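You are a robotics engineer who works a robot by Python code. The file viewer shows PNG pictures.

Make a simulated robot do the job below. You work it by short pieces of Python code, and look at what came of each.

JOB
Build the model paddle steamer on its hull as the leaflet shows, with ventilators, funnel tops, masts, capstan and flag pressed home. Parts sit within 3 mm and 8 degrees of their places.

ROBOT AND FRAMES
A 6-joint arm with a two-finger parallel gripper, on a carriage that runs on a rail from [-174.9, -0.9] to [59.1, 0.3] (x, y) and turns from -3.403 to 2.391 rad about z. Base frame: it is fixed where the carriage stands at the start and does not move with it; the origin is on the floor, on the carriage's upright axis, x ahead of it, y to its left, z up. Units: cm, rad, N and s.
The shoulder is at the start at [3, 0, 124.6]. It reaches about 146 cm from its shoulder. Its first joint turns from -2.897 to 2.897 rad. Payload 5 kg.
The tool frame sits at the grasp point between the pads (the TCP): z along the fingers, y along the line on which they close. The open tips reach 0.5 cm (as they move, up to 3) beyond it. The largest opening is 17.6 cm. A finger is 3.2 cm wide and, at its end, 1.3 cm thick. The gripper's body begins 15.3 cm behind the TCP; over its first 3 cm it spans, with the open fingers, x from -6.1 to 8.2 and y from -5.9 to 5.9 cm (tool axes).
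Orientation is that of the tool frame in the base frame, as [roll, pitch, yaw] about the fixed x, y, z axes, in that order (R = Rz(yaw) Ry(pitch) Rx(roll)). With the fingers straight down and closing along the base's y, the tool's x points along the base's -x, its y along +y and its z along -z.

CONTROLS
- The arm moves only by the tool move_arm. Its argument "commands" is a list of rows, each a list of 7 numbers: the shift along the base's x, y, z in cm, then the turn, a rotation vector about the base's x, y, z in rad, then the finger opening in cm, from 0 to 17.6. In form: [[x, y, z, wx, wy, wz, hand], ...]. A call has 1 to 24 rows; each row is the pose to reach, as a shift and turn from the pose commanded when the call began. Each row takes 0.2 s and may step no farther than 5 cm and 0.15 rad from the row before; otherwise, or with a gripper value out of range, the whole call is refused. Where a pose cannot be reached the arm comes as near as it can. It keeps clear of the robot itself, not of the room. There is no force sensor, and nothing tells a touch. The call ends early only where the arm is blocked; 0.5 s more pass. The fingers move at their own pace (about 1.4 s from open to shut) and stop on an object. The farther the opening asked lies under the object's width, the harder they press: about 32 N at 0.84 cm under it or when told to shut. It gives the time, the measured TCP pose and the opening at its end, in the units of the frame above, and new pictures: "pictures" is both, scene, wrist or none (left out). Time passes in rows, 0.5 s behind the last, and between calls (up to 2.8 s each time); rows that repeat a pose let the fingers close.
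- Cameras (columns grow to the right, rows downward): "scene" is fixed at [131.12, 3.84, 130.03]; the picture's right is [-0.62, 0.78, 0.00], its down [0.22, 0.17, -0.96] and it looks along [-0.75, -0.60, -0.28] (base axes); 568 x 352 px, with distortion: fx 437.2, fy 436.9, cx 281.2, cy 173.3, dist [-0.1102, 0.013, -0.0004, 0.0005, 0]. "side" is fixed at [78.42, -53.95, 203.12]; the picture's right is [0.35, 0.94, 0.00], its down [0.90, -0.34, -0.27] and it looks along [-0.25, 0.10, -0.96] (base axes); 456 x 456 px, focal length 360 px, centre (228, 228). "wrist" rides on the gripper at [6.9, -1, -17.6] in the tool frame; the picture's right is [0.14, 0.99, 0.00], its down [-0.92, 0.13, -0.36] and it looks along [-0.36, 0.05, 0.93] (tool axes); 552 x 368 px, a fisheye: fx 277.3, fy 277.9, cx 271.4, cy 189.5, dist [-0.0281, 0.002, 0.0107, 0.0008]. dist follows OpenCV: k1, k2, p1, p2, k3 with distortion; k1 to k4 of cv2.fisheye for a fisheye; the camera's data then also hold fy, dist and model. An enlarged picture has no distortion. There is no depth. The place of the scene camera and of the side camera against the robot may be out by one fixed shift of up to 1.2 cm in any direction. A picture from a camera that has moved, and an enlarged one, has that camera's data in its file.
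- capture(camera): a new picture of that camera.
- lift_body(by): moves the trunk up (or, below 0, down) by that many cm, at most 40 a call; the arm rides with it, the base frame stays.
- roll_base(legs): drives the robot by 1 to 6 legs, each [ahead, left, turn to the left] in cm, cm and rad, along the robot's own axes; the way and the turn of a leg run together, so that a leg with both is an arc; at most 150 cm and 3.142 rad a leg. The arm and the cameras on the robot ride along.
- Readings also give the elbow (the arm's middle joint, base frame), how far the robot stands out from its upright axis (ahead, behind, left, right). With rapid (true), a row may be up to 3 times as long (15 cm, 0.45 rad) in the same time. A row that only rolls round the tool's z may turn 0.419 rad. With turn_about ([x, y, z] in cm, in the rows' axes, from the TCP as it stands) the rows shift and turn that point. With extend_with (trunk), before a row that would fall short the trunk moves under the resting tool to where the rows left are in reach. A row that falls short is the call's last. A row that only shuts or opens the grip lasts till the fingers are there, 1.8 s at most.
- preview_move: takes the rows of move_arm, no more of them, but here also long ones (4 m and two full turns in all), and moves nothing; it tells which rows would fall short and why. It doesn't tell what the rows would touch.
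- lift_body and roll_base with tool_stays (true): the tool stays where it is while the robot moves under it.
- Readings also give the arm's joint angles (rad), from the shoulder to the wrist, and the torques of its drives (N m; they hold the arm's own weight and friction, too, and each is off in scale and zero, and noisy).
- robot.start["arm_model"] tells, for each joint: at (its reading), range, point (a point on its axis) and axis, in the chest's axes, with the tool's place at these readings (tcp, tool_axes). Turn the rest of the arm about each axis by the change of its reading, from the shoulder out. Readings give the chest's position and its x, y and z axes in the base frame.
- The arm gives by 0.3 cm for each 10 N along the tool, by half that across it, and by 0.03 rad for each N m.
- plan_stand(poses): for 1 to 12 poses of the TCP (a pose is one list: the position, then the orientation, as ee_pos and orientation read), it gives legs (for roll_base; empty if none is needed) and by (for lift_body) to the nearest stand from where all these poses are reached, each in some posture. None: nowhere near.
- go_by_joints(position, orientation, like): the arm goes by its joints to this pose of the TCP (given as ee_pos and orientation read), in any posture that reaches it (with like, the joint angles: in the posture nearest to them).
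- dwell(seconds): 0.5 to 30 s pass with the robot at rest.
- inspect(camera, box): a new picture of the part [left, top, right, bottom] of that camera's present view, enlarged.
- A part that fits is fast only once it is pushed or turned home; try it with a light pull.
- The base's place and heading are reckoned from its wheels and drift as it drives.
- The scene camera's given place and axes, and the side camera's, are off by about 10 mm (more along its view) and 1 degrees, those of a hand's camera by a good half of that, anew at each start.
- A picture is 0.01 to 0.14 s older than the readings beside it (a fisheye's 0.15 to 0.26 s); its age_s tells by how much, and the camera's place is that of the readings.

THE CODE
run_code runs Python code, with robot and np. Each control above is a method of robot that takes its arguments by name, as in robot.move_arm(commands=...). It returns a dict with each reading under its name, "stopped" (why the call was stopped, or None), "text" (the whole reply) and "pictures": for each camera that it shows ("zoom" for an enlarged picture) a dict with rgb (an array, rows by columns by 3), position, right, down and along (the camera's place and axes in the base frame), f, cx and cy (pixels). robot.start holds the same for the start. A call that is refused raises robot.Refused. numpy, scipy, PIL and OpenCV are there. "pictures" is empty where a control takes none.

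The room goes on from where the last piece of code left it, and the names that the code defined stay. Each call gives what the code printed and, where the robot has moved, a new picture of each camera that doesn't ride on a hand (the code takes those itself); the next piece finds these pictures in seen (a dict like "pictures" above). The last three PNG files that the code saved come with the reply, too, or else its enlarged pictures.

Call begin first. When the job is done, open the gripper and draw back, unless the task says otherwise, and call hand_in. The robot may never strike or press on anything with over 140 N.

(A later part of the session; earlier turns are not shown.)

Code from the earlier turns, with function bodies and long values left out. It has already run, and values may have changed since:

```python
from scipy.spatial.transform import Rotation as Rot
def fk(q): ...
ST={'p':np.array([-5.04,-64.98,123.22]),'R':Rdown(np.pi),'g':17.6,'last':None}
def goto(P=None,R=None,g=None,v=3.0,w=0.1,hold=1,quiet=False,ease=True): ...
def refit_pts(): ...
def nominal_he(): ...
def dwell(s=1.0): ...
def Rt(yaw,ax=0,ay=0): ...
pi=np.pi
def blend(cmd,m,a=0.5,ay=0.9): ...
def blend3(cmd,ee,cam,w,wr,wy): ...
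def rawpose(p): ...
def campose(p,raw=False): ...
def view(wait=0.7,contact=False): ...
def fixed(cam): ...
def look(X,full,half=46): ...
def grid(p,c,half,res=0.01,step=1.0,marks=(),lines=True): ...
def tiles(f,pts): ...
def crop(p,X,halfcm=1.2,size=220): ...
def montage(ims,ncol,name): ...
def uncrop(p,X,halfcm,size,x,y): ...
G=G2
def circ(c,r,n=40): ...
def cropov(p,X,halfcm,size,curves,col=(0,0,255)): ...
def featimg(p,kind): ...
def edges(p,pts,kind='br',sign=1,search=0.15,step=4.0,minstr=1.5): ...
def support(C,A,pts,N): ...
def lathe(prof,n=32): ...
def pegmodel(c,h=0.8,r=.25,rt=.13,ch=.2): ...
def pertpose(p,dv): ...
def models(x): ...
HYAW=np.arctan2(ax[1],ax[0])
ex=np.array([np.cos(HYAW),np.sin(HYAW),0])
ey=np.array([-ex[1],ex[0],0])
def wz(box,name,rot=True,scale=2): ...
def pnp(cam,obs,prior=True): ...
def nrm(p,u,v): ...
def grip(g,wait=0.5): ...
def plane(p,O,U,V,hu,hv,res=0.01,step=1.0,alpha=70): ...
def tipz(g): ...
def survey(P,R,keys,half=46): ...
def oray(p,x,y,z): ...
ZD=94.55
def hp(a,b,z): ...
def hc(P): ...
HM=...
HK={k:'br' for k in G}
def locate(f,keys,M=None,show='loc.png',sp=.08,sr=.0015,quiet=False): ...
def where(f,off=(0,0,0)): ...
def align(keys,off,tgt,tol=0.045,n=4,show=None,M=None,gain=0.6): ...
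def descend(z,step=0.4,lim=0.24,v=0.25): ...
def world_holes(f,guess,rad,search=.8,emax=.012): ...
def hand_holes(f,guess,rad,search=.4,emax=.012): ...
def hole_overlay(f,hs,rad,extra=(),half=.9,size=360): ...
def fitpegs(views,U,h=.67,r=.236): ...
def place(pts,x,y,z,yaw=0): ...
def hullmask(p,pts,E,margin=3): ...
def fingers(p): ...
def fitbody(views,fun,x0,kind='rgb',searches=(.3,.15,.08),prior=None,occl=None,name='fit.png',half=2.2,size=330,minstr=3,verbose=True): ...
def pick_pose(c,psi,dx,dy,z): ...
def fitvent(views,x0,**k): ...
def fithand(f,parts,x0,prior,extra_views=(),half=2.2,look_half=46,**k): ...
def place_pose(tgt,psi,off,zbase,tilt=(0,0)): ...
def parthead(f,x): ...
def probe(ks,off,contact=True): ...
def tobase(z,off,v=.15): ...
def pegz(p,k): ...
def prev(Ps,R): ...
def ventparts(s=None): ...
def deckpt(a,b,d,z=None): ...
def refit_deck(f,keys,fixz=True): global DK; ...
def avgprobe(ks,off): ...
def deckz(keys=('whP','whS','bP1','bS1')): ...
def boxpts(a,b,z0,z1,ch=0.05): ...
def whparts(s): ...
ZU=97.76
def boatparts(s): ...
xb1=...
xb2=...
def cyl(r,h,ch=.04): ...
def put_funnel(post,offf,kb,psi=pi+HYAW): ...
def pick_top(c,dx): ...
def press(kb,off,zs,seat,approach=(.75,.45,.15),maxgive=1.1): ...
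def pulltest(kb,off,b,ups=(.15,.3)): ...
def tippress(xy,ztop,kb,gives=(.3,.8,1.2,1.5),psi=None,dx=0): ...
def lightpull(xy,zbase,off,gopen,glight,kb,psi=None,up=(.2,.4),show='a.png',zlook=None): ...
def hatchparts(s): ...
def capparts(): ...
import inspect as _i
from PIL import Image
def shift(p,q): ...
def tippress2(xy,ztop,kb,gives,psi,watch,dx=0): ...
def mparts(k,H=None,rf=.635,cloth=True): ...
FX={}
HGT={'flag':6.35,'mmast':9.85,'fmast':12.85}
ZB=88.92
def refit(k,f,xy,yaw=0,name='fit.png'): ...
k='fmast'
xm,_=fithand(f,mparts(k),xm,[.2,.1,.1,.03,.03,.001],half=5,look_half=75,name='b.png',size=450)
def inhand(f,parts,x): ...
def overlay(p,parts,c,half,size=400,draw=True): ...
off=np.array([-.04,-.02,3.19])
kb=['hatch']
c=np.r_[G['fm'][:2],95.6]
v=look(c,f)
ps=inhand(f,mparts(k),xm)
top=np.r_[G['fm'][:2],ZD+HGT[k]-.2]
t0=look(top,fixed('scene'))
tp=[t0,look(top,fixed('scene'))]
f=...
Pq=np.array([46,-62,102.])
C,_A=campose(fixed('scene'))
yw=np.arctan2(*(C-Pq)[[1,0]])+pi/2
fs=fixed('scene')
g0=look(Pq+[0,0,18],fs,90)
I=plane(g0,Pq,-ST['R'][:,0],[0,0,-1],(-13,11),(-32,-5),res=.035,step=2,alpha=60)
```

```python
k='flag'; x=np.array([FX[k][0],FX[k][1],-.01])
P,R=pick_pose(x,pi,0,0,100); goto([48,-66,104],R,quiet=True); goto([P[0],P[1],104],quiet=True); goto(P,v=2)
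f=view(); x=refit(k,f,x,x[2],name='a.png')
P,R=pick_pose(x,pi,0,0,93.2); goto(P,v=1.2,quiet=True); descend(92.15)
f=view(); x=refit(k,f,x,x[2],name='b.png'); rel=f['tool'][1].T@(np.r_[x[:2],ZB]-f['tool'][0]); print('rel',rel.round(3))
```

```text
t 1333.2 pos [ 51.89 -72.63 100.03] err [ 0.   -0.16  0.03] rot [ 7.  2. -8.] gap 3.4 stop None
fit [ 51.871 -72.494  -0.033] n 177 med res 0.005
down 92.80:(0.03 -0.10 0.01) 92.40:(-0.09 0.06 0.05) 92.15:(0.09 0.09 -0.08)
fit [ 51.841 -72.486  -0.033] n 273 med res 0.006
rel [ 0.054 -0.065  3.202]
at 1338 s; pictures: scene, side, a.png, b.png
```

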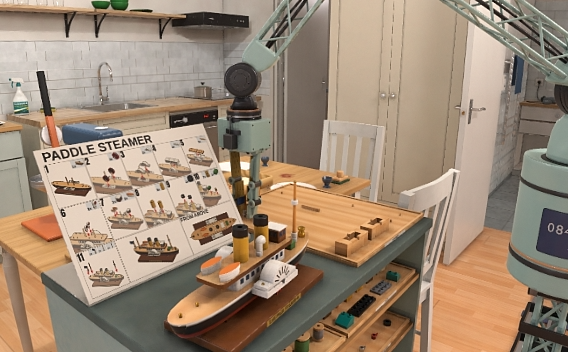

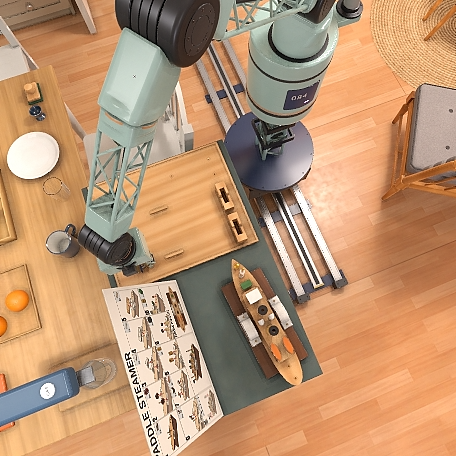

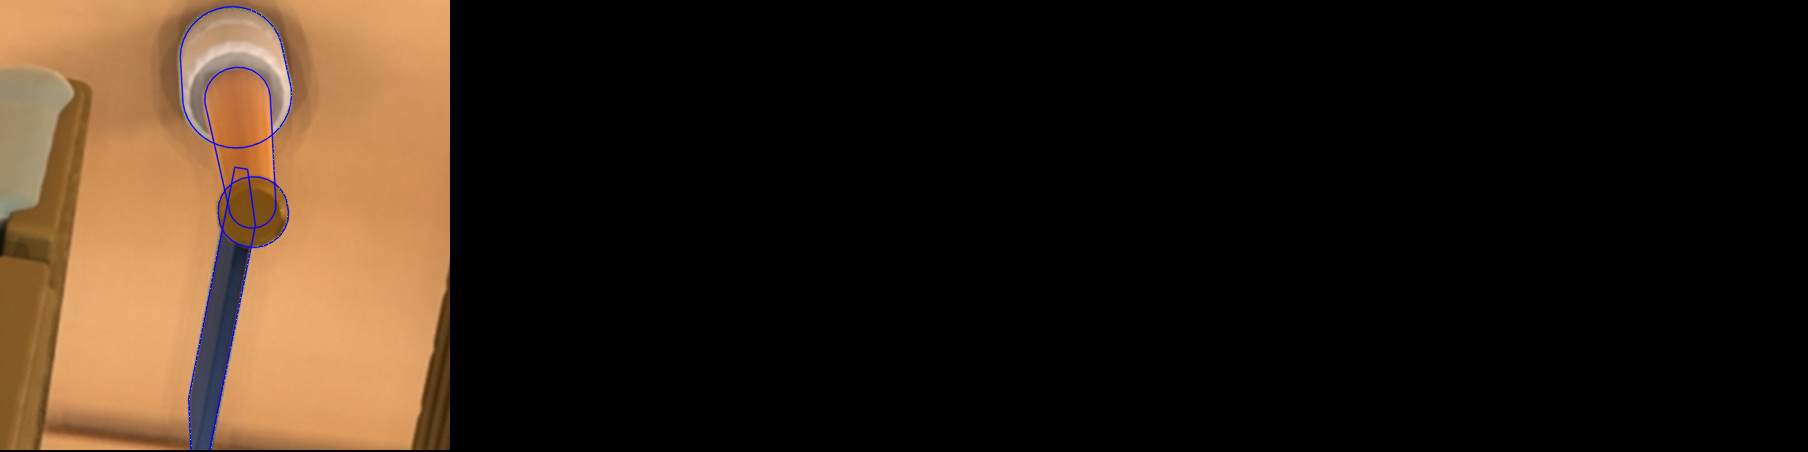

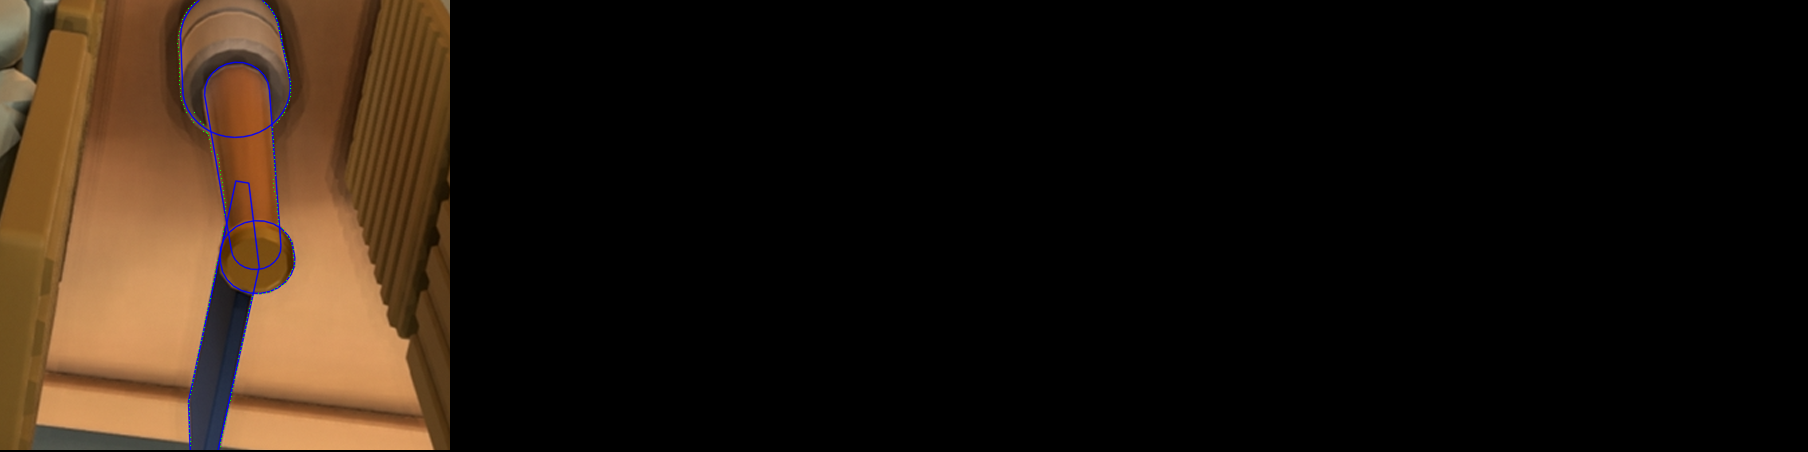

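```python
goto(ST['p']+ST['R'][:,1]*rel[1]*.7,quiet=True)
grip(2.0,.5); r=grip(0.6,.8); print('gap',r['finger_gap'])
goto(ST['p']+[0,0,1.5],v=.3,quiet=True); goto(ST['p']+[-0,0,6],v=1.5)
f=view(); xf,_=fithand(f,mparts(k),[rel[0],0,rel[2],0,0,pi+.033],[.1,.1,.07,.02,.02,.15],half=4,look_half=70,name='b.png',size=500,searches=(.15,.1,.06)); print(f['gap'])
ps=inhand(f,mparts(k),xf); ims=[]
for i in (0,2,3):
    c=ps[i].mean(0); v=look(c,f); ims+=[overlay(v,ps,c,1.5)]
montage(ims,3,'a.png')
```

```text
gap 1.32
 t 1346.0 pos [ 51.9  -72.63  99.63] err [ 0.03 -0.09 -0.02] rot [ 5.  2. -8.] gap 1.32 stop None
fit [-0.003 -0.022  3.193  0.001  0.004  3.171] n 20 med res 0.002
1.32
at 1347 s; pictures: scene, side, a.png
```

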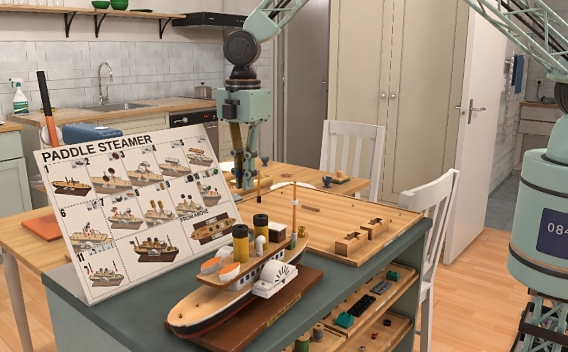

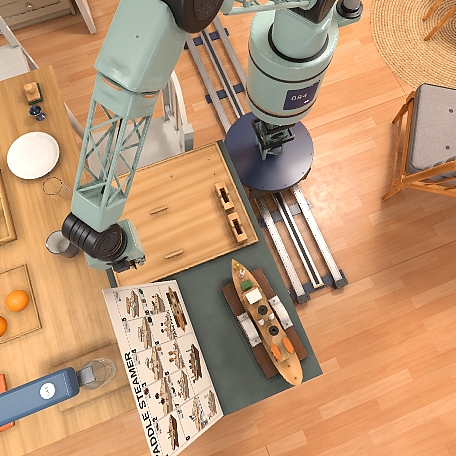

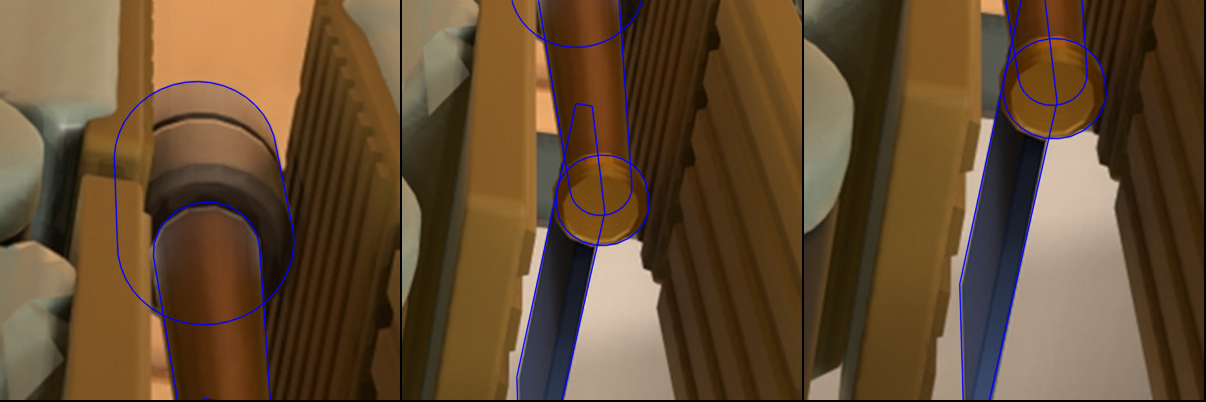

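```python
goto([50,-64,106],quiet=True); goto([50,-56,113],quiet=True)
off=np.array([0.0,-.015,3.195]); psi=HYAW+xf[5]
P,R=place_pose(G['fl'],psi,off,ZD+3.5)
print(prev([[P[0],P[1],113],P,P-[0,0,5]],R))
goto([P[0],P[1],113],R); goto(P,v=2)
f=view(); kb=['mm','pAt','sAt']; locate(f,kb+['fl']); where(f,off); parthead(f,xf)
Image.fromarray(f['rgb']).save('w.png')
```

```text
every row is in reach
None
 t 1354.5 pos [ 99.16 -41.15 112.92] err [ 0.06  0.1  -0.08] rot [-0. -3. -3.] gap 1.32 stop None
 t 1356.5 pos [ 99.12 -41.07 101.24] err [ 0.02  0.18 -0.  ] rot [-0. -3. -3.] gap 1.32 stop None
locate shift [0.105 0.028 0.032] [-0.4  0.4  0. ] {'mm': (28, 0.008), 'pAt': (27, 0.02), 'sAt': (22, 0.03), 'fl': (30, 0.008)}
hull coords [17.757  0.046 98.055] rot(ex,ey,z) mrad [-0.6 -2.  26.3]
part heading rel. hull (deg) -0.1 lean ex,ey (deg) [0.1 0.1]
at 1357 s; pictures: scene, side, loc.png, w.png
```

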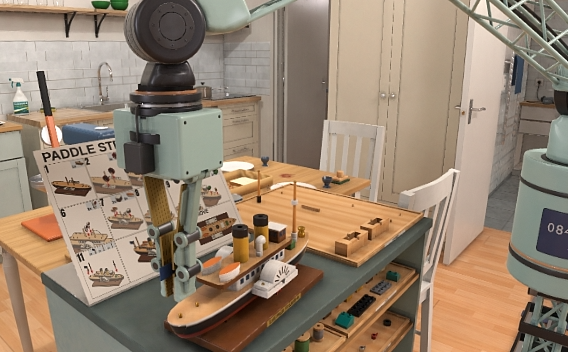

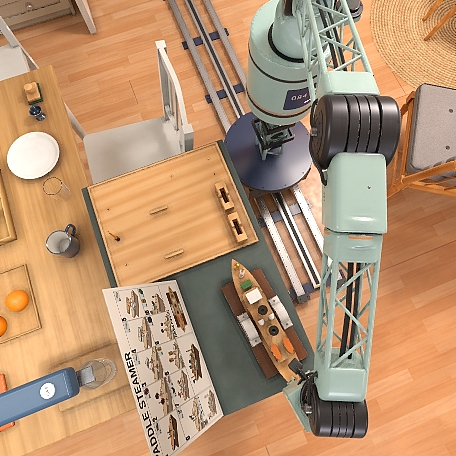

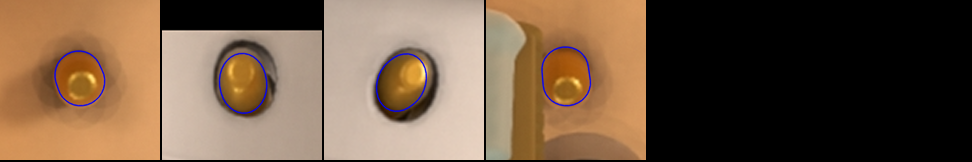

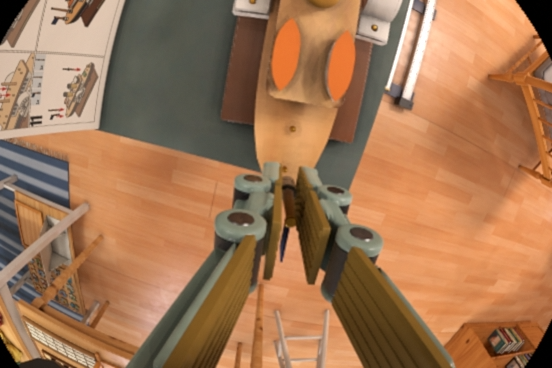

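```python
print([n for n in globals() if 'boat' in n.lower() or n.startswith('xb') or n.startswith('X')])
kb=['mm']; fboats=f; VB=[look(hp(9,s*2.3,99),f,60) for s in (-1,1)]
goto(ST['p']-.08*ex-.03*ey,quiet=True)
tobase(95.23+.4,off,v=.6)
f=align(kb,off,hc(G['fl'])[:2],show='loc.png'); print(hc(G['fl']))
res=press(kb,off,(.1,),ZD,approach=(.75,.45,.2),maxgive=.5)
c=np.r_[G['fl'][:2],96.6]; p=look(c,fixed('scene')); f=view(); v=look(c,f); parthead(f,xf)
montage([crop(p,c,4,450),crop(v,c,2,450)],2,'a.png')
```

```text
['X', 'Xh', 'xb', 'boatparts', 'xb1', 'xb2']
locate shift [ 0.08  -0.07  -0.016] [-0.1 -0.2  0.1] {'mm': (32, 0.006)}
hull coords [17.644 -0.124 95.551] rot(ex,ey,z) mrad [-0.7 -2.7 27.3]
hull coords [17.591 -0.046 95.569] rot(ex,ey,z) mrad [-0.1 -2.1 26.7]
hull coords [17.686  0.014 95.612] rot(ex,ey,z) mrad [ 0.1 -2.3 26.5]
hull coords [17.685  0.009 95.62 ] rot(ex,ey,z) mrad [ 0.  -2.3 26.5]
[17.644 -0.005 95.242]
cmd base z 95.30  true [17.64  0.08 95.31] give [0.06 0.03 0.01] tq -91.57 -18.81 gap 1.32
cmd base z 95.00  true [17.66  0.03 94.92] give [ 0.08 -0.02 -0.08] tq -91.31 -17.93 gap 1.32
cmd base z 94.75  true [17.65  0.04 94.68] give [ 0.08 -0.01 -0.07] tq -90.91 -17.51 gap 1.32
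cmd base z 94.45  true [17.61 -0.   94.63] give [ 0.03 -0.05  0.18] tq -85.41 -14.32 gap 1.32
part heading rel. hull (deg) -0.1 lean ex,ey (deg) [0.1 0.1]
at 1370 s; pictures: scene, side, loc.png, a.png
```

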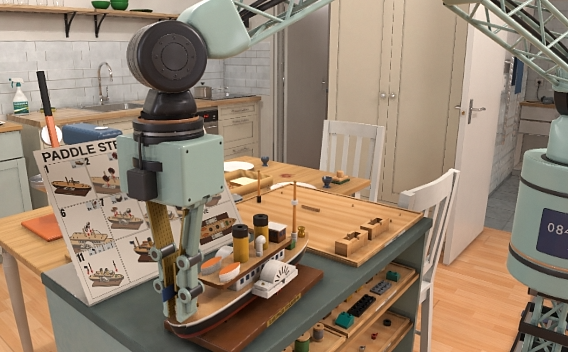

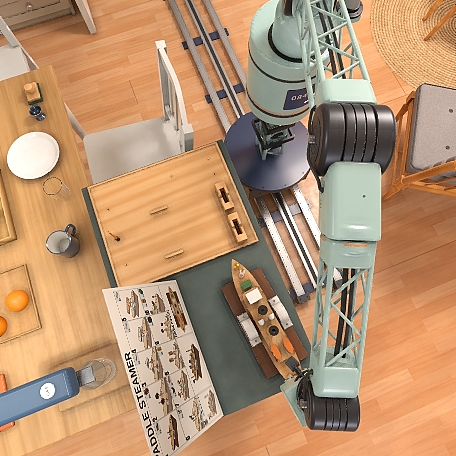

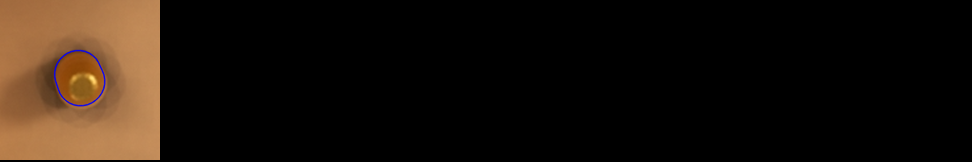

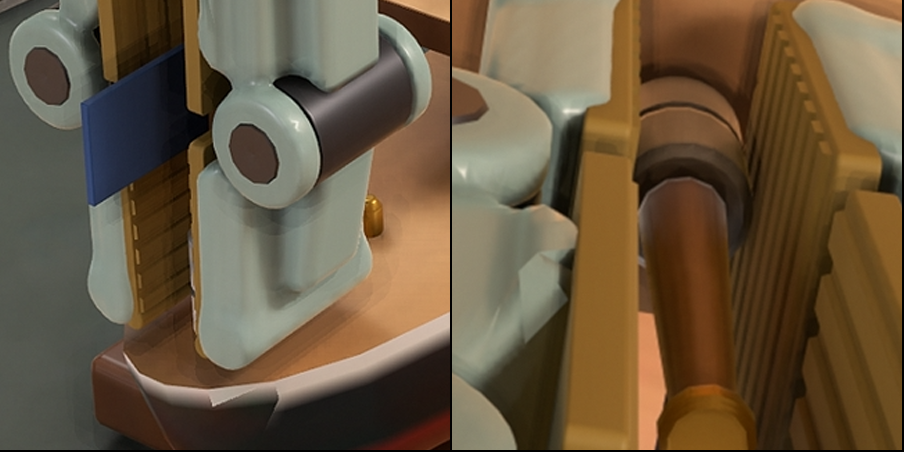

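```python
def pushhome(kb,off,dzs=(.5,.8,1.0,1.15),stop=94.38):
    grip(0.0,.6); f,b,d=probe(kb,off)
    for dz in dzs:
        tobase(ZD-dz,off); f,b,d=probe(kb,off)
        if b[2]<stop: break
    return b
def gentle(kb,off,b,c,half=1.8,gl=1.17):
    tobase(b[2]+.03,off,v=.3); grip(1.75,.6); tobase(ZD,off); probe(kb,off); tp=[look(c,fixed('scene'))]
    grip(gl,.7); probe(kb,off); tp.append(look(c,fixed('scene')))
    for u in (.15,.35):
        tobase(ZD+u,off); probe(kb,off); tp.append(look(c,fixed('scene')))
    grip(2.4,.6); tp.append(look(c,fixed('scene')))
    montage([crop(p,c,half,300) for p in tp],5,'a.png'); return tp
b=pushhome(kb,off)
cc=np.r_[G['fl'][:2],ZD+5]+2.6*ex
tp=gentle(kb,off,b,cc)
```

```text
cmd base z 94.45  true [17.6  -0.   94.64] give [ 0.01 -0.04  0.19] tq -84.22 -14.1 gap 1.32
cmd base z 94.05  true [17.59  0.   94.64] give [-0.   -0.04  0.58] tq -77.55 -11.7 gap 1.32
cmd base z 93.75  true [17.6   0.01 94.54] give [ 0.01 -0.02  0.79] tq -71.12 -9.31 gap 1.32
cmd base z 93.55  true [17.61 -0.01 94.53] give [ 0.02 -0.06  0.98] tq -70.28 -10.58 gap 1.32
cmd base z 93.40  true [17.64  0.   94.27] give [ 0.05 -0.04  0.87] tq -71.02 -11.39 gap 1.32
cmd base z 94.55  true [17.66  0.03 94.54] give [ 0.08 -0.02 -0.01] tq -89.51 -16.81 gap 1.69
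cmd base z 94.55  true [17.65  0.01 94.53] give [ 0.07 -0.04 -0.02] tq -91.32 -15.68 gap 1.35
cmd base z 94.70  true [17.61  0.02 94.56] give [ 0.02 -0.02 -0.15] tq -92.2 -15.83 gap 1.35
cmd base z 94.90  true [17.69  0.02 94.73] give [ 0.1  -0.02 -0.17] tq -93.64 -16.99 gap 1.35
at 1386 s; pictures: scene, side, a.png
```

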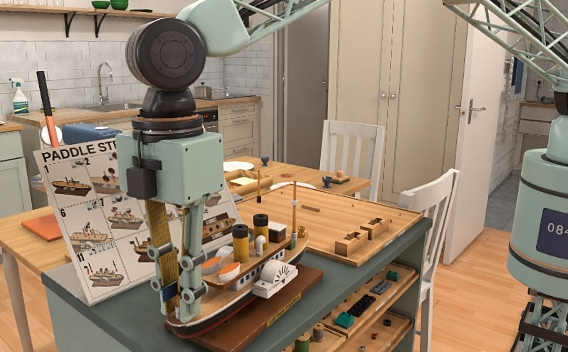

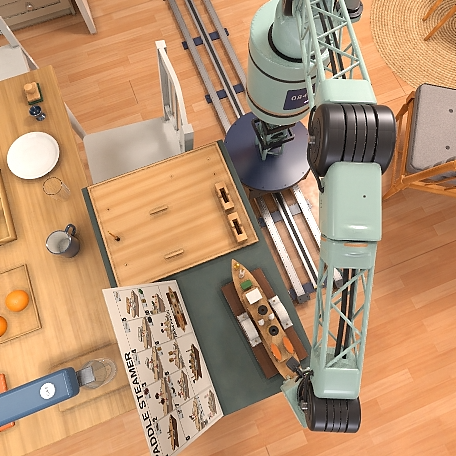

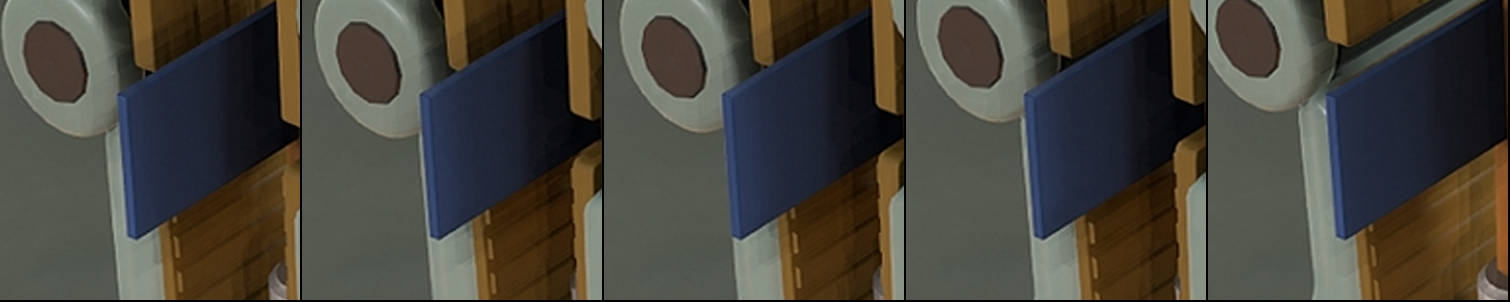

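```python
grip(3.4,.5); goto(ST['p']+[0,0,2.5],v=1,quiet=True); goto([ST['p'][0],ST['p'][1],105.5],v=1.5,quiet=True)
f=view(); locate(f,['mm','pAt','sAt'],show=None)
cF=np.r_[G['fl'][:2],ZD+3.2]+1*ex
vs=[look(cF,f,60),look(cF,fixed('scene'),60),look(cF,fixed('side'),40)]
def fun(x): 
    Rl=Rot.from_rotvec(x[4]*ex+x[5]*ey).as_matrix()
    return [place(m,0,0,0,x[3])@Rl.T+x[:3] for m in mparts('flag')]
xF,_=fitbody(vs,fun,[*G['fl'][:2],ZD,HYAW,0,0],prior=[.2,.2,.2,.2,.05,.05],half=4.2,size=420,name='a.png',searches=(.2,.12,.08))
print('flag hull coords',hc(xF[:3]).round(2),'heading deg',np.degrees(xF[3]-HYAW).round(1),'lean',np.degrees(xF[4:]).round(1))
flag_ref=vs[1]
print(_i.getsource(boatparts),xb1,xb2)
```

```text
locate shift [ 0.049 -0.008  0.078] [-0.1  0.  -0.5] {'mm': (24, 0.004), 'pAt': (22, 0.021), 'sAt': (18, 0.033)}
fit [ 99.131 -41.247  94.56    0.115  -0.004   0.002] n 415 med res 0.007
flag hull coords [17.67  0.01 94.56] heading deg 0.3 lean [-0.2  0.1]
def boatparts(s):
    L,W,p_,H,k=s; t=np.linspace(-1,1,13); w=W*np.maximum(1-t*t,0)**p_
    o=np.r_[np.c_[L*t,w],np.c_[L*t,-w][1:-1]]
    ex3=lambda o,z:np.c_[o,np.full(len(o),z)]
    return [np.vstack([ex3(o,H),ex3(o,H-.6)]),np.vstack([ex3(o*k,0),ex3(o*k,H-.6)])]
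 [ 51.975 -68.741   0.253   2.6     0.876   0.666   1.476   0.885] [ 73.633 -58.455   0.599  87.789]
at 1391 s; pictures: scene, side, a.png
```

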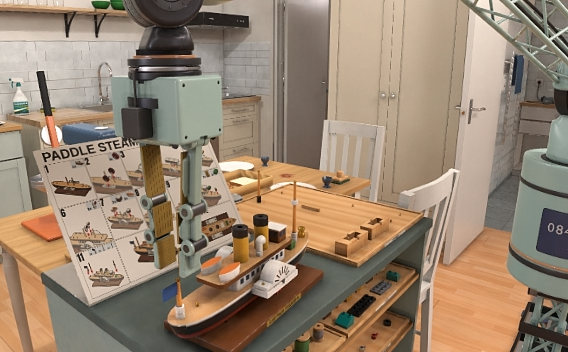

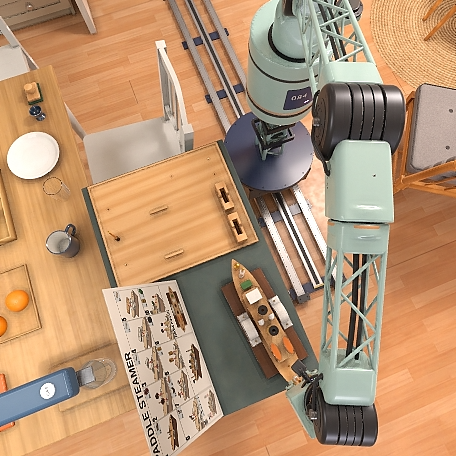

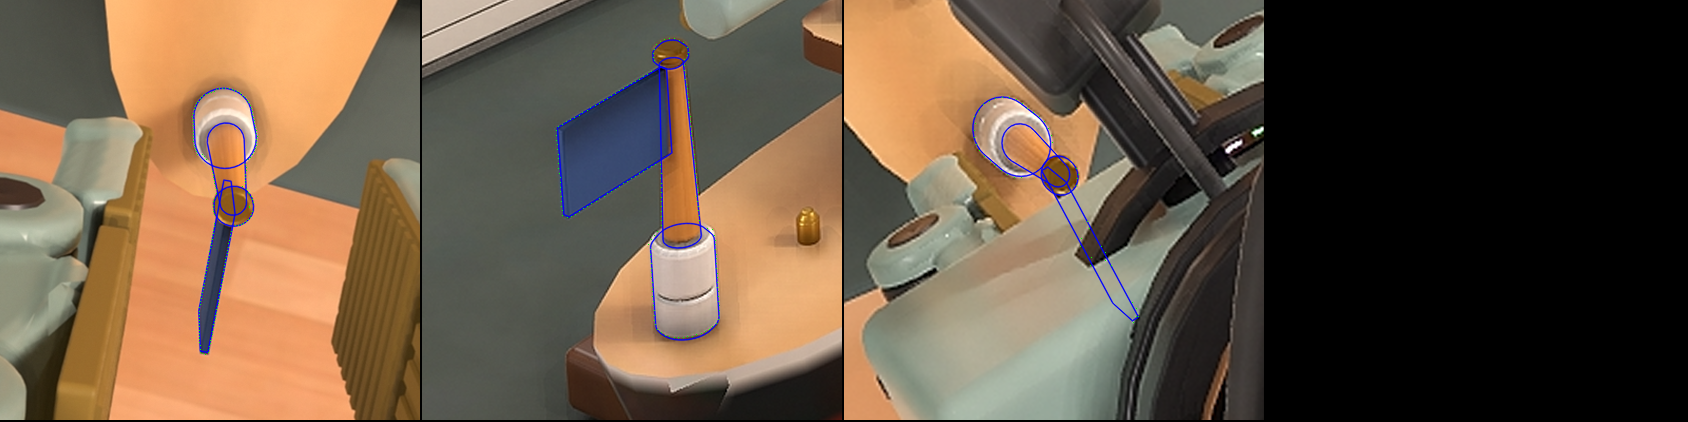

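```python
print(list(G.keys()),list(HM.keys()),HK)
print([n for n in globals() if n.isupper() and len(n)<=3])
XB={}; allims=[]
for i,s in enumerate((-1,1)):
    c=hp(8.6,s*2.3,98.6)
    vs=[look(c,f,50),VB[i],look(c,fixed('side'),30),look(c,fixed('scene'),46)]
    fun=lambda x:[place(m,x[0],x[1],x[2],x[3]) for m in boatparts(xb1[3:])]
    XB[s],ims=fitbody(vs,fun,[c[0],c[1],ZU,HYAW],prior=[.3,.3,.1,.1],half=3.2,size=380,name=None,searches=(.35,.2,.1)); allims+=ims
    print('boat',s,hc(XB[s][:3]).round(2),'deg',np.degrees(XB[s][3]-HYAW).round(1))
montage(allims,4,'a.png')
```

```text
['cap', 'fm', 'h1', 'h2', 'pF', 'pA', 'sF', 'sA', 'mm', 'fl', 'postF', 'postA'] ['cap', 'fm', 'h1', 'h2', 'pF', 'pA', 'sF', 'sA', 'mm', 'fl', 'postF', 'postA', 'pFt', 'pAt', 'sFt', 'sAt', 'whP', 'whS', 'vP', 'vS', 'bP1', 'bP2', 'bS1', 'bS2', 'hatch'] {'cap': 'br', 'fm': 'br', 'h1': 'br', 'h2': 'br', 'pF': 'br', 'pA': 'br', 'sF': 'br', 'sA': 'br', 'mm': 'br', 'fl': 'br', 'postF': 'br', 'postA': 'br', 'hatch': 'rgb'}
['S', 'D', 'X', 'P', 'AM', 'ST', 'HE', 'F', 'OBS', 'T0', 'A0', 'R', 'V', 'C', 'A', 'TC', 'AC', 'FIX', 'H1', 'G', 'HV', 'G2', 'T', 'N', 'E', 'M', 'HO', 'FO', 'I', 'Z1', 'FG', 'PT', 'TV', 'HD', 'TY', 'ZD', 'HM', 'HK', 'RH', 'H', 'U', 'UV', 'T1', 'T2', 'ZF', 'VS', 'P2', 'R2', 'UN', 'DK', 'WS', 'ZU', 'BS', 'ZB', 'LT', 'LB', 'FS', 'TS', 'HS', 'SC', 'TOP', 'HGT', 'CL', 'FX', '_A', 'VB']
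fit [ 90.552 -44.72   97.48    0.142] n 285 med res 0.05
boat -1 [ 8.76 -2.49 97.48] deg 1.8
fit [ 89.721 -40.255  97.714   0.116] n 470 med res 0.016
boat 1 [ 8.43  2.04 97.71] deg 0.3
at 1391 s; pictures: a.png
```

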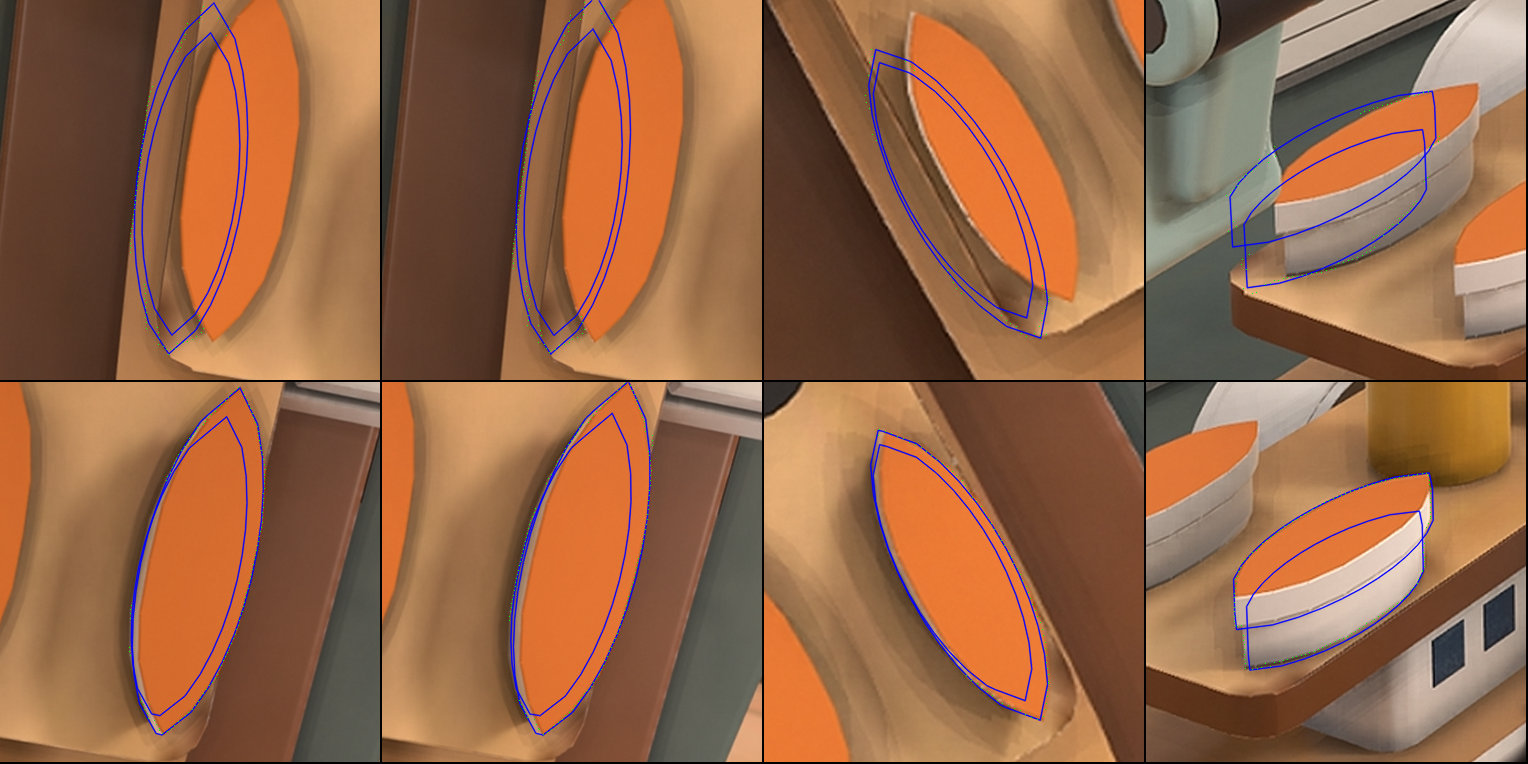

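```python
allims=[]
for i,(s,a,b_) in enumerate(((-1,'bP1','bP2'),(1,'bS1','bS2'))):
    m=(HM[a].mean(0)+HM[b_].mean(0))/2; c=np.r_[m[:2],98.6]
    vs=[look(c,f,55),VB[i],look(c,fixed('side'),30),look(c,fixed('scene'),46)]
    fun=lambda x:[place(m,x[0],x[1],x[2],x[3]) for m in boatparts(xb1[3:])]
    XB[s],ims=fitbody(vs,fun,[c[0],c[1],ZU,HYAW],prior=[.3,.3,.1,.1],half=3.2,size=380,name=None,searches=(.25,.15,.1)); allims+=ims
    print('boat',s,hc(XB[s][:3]).round(2),'deg',np.degrees(XB[s][3]-HYAW).round(1),'pegs mid',hc(m).round(2))
montage(allims,4,'a.png')
```

```text
fit [ 90.166 -44.014  97.724   0.125] n 532 med res 0.014
boat -1 [ 8.46 -1.75 97.72] deg 0.8 pegs mid [ 8.42 -1.81 98.15]
fit [ 89.719 -40.257  97.72    0.116] n 466 med res 0.017
boat 1 [ 8.43  2.03 97.72] deg 0.3 pegs mid [ 8.39  1.99 98.15]
at 1391 s; pictures: a.png
```

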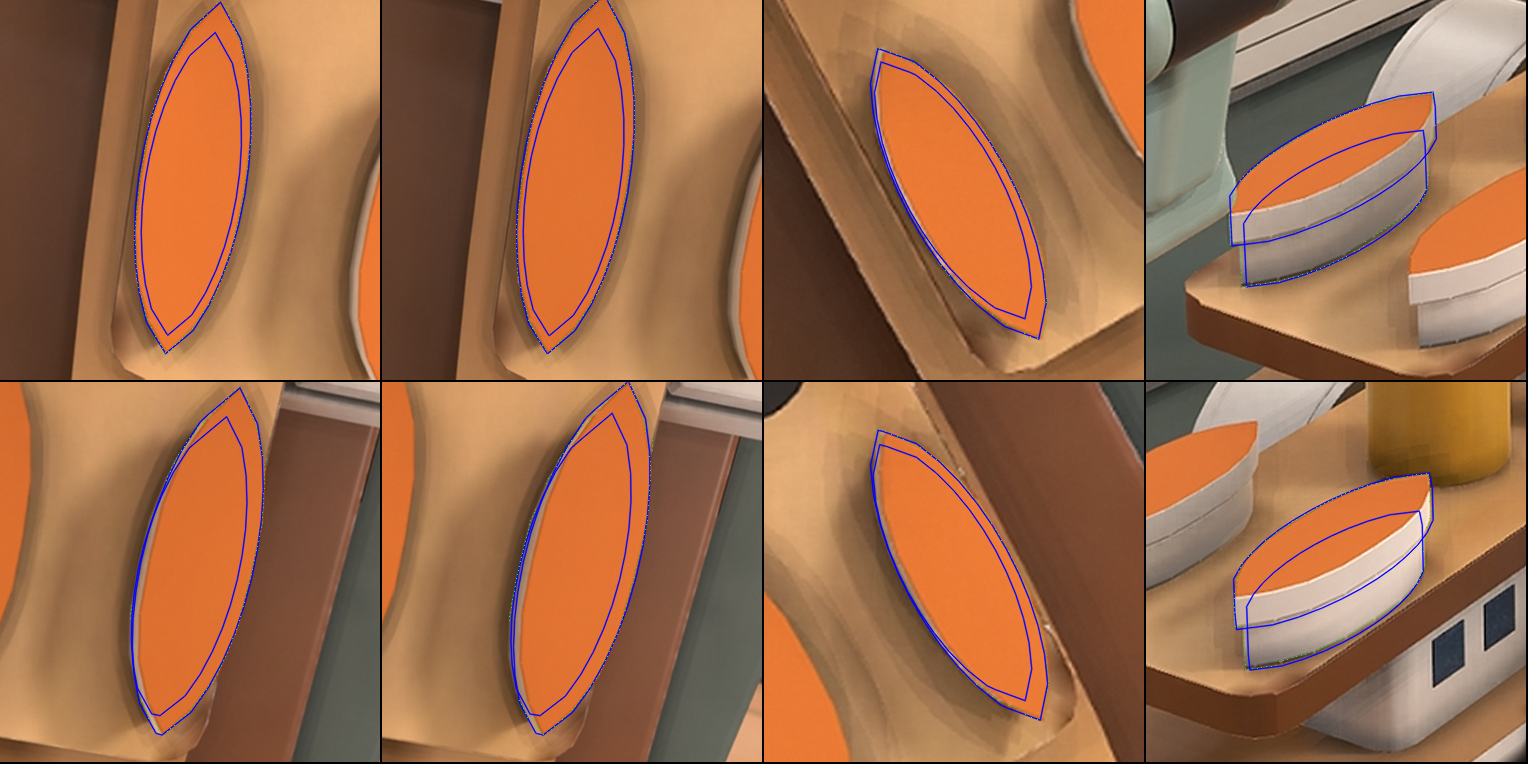

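```python
goto([ST['p'][0],ST['p'][1],113.5],quiet=True)
goto([50,-57,113.5],Rt(pi*.75),quiet=True)
k='mmast'; x=np.array([FX[k][0],FX[k][1],0.])
P,R=pick_pose(x,pi/2,.25,0,104); goto([P[0],P[1],106],R,quiet=True); goto(P,quiet=True)
f=view(); x=refit(k,f,x,name='a.png')
P,R=pick_pose(x,pi/2,.25,0,96); goto(P,v=1.5,quiet=True)
f=view(); x=refit(k,f,x,name='b.png'); rel=f['tool'][1].T@(np.r_[x[:2],ZB]-f['tool'][0]); print('rel',rel.round(3))
```

```text
fit [ 40.691 -77.473  -0.   ] n 115 med res 0.014
fit [ 40.645 -77.482  -0.   ] n 203 med res 0.009
rel [ 0.225 -0.1    7.093]
at 1404 s; pictures: scene, side, a.png, b.png
```

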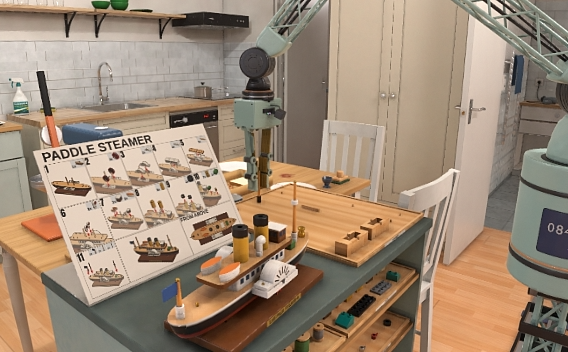

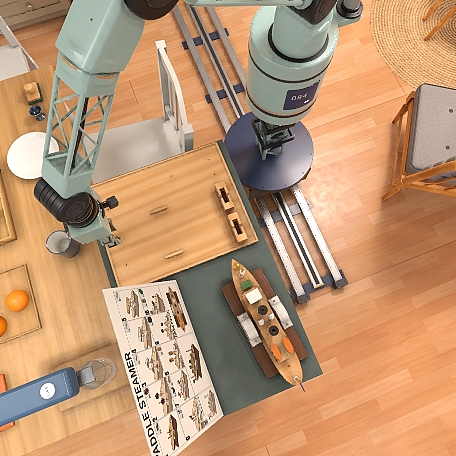

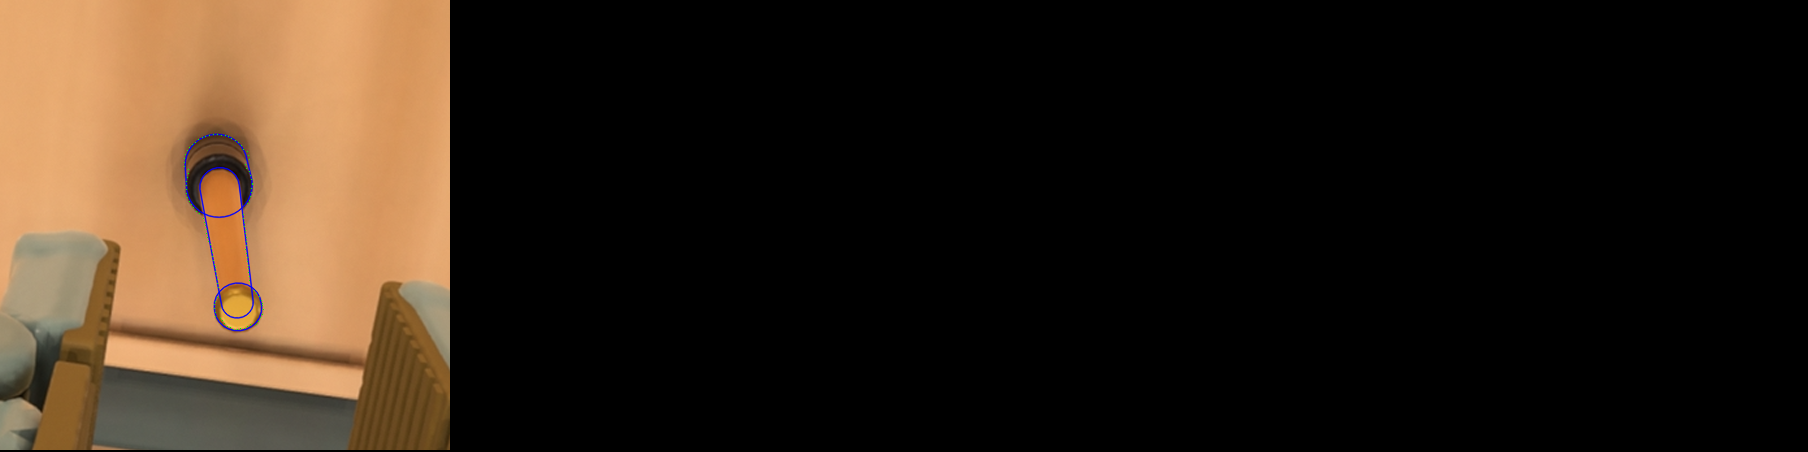

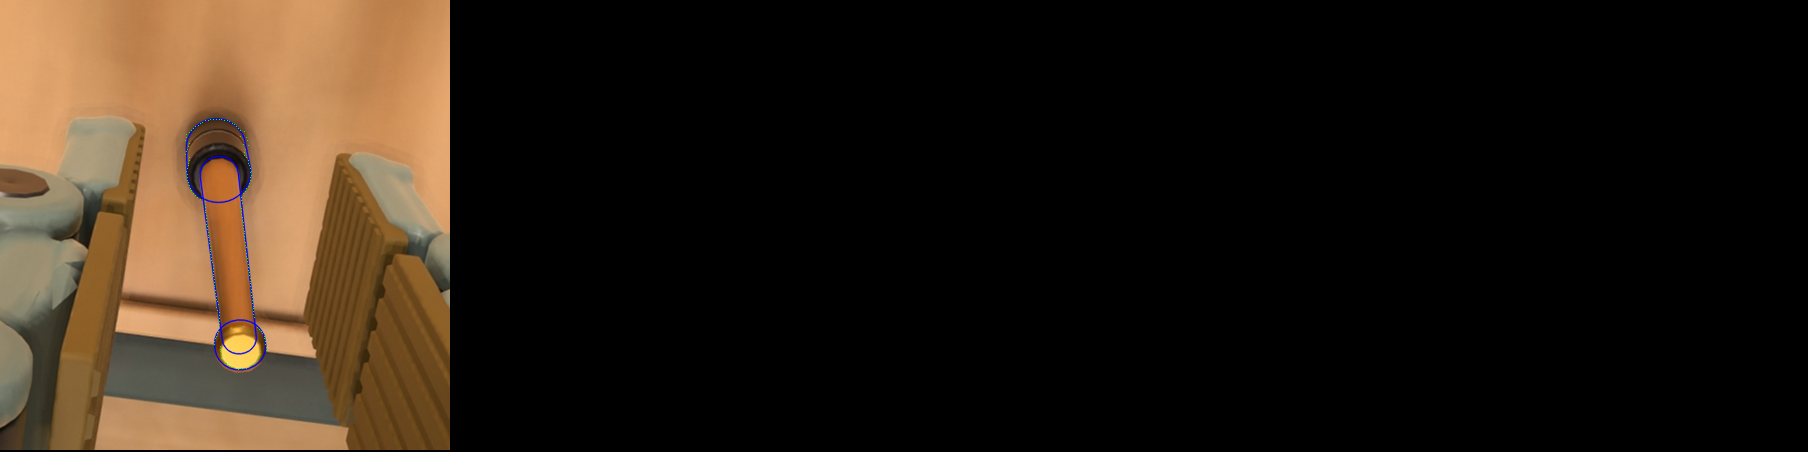

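```python
P,R=pick_pose(x,pi/2,.25,0,93.2); goto(P,v=1,quiet=True); descend(92.15)
f=view(); x=refit(k,f,x,name=None); rel=f['tool'][1].T@(np.r_[x[:2],ZB]-f['tool'][0]); print('rel',rel.round(3))
if abs(rel[1])>.05: goto(ST['p']+ST['R'][:,1]*rel[1]*.7,quiet=True)
grip(2.0,.5); r=grip(0.6,.8); print('gap',r['finger_gap'])
goto(ST['p']+[0,0,1.5],v=.3,quiet=True); goto(ST['p']+[0,0,5],v=1.5)
f=view(); xm3,_=fithand(f,mparts(k),[rel[0],0,rel[2],0,0,0],[.15,.1,.07,.02,.02,.001],half=5,look_half=75,name=None,searches=(.15,.1,.06)); print(f['gap'])
ps=inhand(f,mparts(k),xm3); ims=[]
for i in (0,2):
    c=ps[i].mean(0); v=look(c,f); ims+=[overlay(v,ps,c,1.5)]
montage(ims,2,'a.png')
```

```text
down 92.80:(0.00 -0.03 0.05) 92.40:(0.04 0.13 0.01) 92.15:(-0.01 -0.02 -0.11)
fit [ 40.575 -77.37    0.   ] n 246 med res 0.008
rel [ 0.307 -0.062  3.147]
gap 1.28
 t 1415.5 pos [ 40.54 -77.69  98.58] err [-0.06  0.04 -0.07] rot [ 0. -2.  1.] gap 1.28 stop None
fit [ 0.279 -0.022  3.151  0.003 -0.001 -0.   ] n 48 med res 0.002
1.28
at 1416 s; pictures: scene, side, a.png
```

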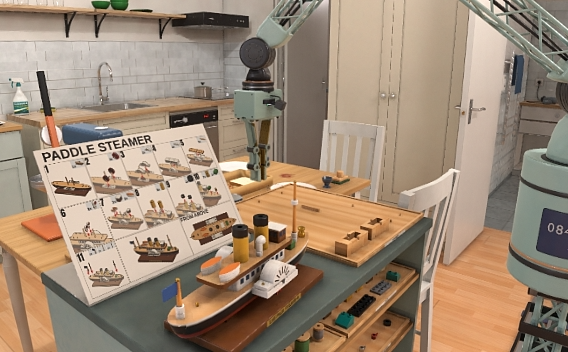

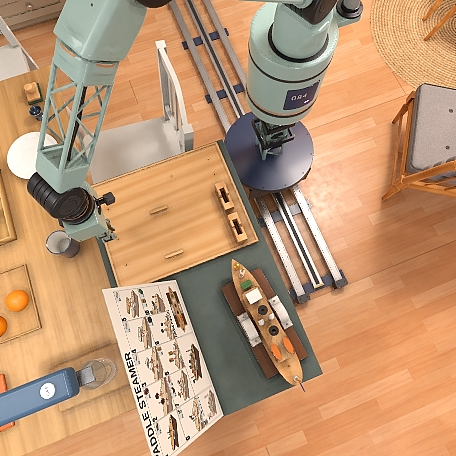

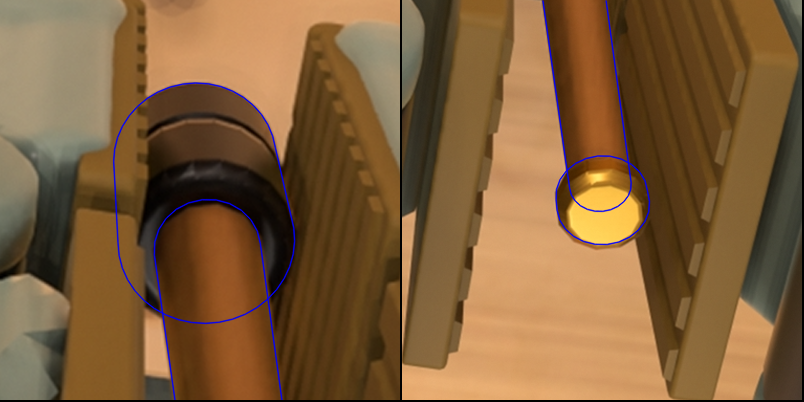

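```python
goto([ST['p'][0],ST['p'][1],106],quiet=True); goto([49,-57,113.5],Rt(pi*.75),quiet=True)
off=np.array([.279,-.015,3.15]); P,R=place_pose(G['mm'],pi+HYAW,off,101.8)
goto([P[0],P[1],113.5],R); goto(P,v=2)
for s,n in ((-1,'boP'),(1,'boS')): HM[n]=place(boatparts(xb1[3:])[0],*XB[s]); HK[n]='rgb'
f=view(); locate(f,['boP','boS','mm']); where(f,off)
Image.fromarray(f['rgb']).save('w.png')
```

```text
t 1424.7 pos [ 95.72 -41.55 113.41] err [-0.08  0.07 -0.09] rot [-1. -2.  4.] gap 1.28 stop None
 t 1426.4 pos [ 95.77 -41.67 104.77] err [-0.03 -0.05 -0.18] rot [-2. -0.  4.] gap 1.28 stop None
locate shift [0.049 0.002 0.003] [-1.5  0.5 -1.5] {'boP': (160, 0.014), 'boS': (160, 0.018), 'mm': (25, 0.007)}
hull coords [ 14.066   0.022 101.712] rot(ex,ey,z) mrad [-2.7 -0.9  1. ]
at 1427 s; pictures: scene, side, loc.png, w.png
```

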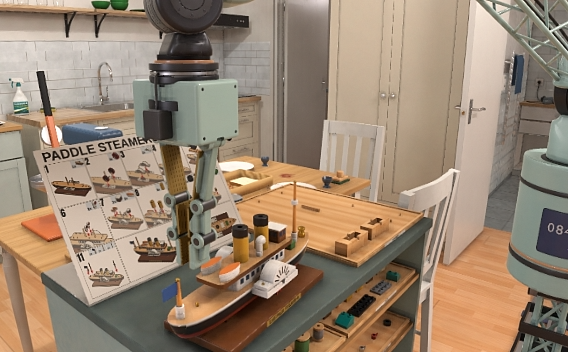

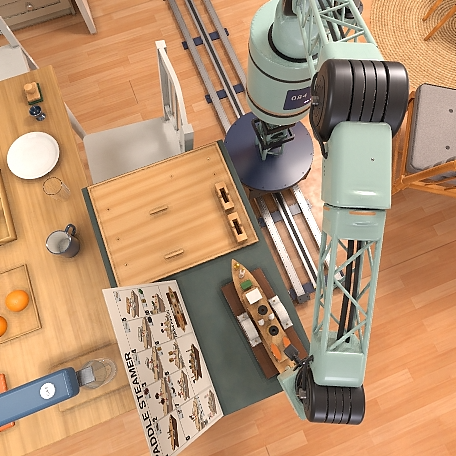

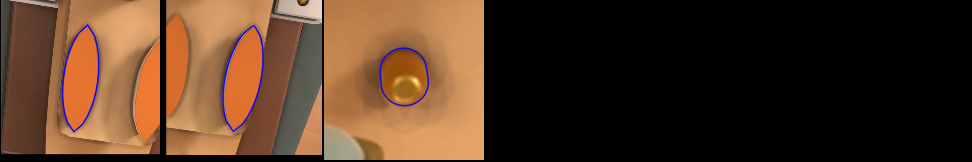

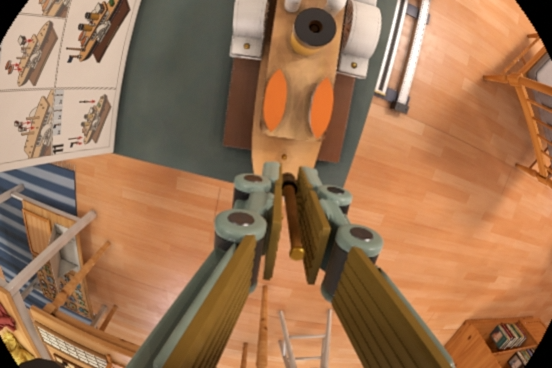

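```python
tobase(97.8,off,v=.8)
f=view(); locate(f,['mm'],show='loc.png'); c1=where(f,off)
f2=dict(f); locate(f2,['boP','boS'],show=None); c2=where(f2,off)
bias=(c2-c1)[:2]; print('boat-mark bias',bias.round(3))
kb=['boP','boS']; tgt=hc(G['mm'])[:2]+bias
tobase(95.23+.4,off,v=.5)
f=align(kb,off,tgt,show=None); print(tgt)
c=np.r_[G['mm'][:2],97.5]; Image.fromarray(crop(look(c,fixed('scene')),c,5,600)).save('a.png')
```

```text
locate shift [ 0.089 -0.023  0.03 ] [-0.1 -0.2  0. ] {'mm': (30, 0.005)}
hull coords [14.102 -0.037 97.772] rot(ex,ey,z) mrad [-1.5 -1.2  2.3]
locate shift [0.103 0.003 0.008] [-0.1 -0.1 -0.1] {'boP': (160, 0.012), 'boS': (160, 0.018)}
hull coords [14.118 -0.013 97.75 ] rot(ex,ey,z) mrad [-1.5 -1.1  2.2]
boat-mark bias [0.016 0.024]
locate shift [0.101 0.007 0.035] [-0.1  0.1 -0.2] {'boP': (160, 0.013), 'boS': (160, 0.022)}
hull coords [14.112  0.024 95.624] rot(ex,ey,z) mrad [-1.4 -0.6  3. ]
hull coords [14.108  0.026 95.624] rot(ex,ey,z) mrad [-1.4 -0.6  3. ]
hull coords [14.032 -0.028 95.628] rot(ex,ey,z) mrad [-1.  -1.5  3.2]
hull coords [14.03  -0.028 95.629] rot(ex,ey,z) mrad [-1.  -1.6  3.2]
[14.053  0.02 ]
at 1435 s; pictures: scene, side, loc.png, a.png
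```

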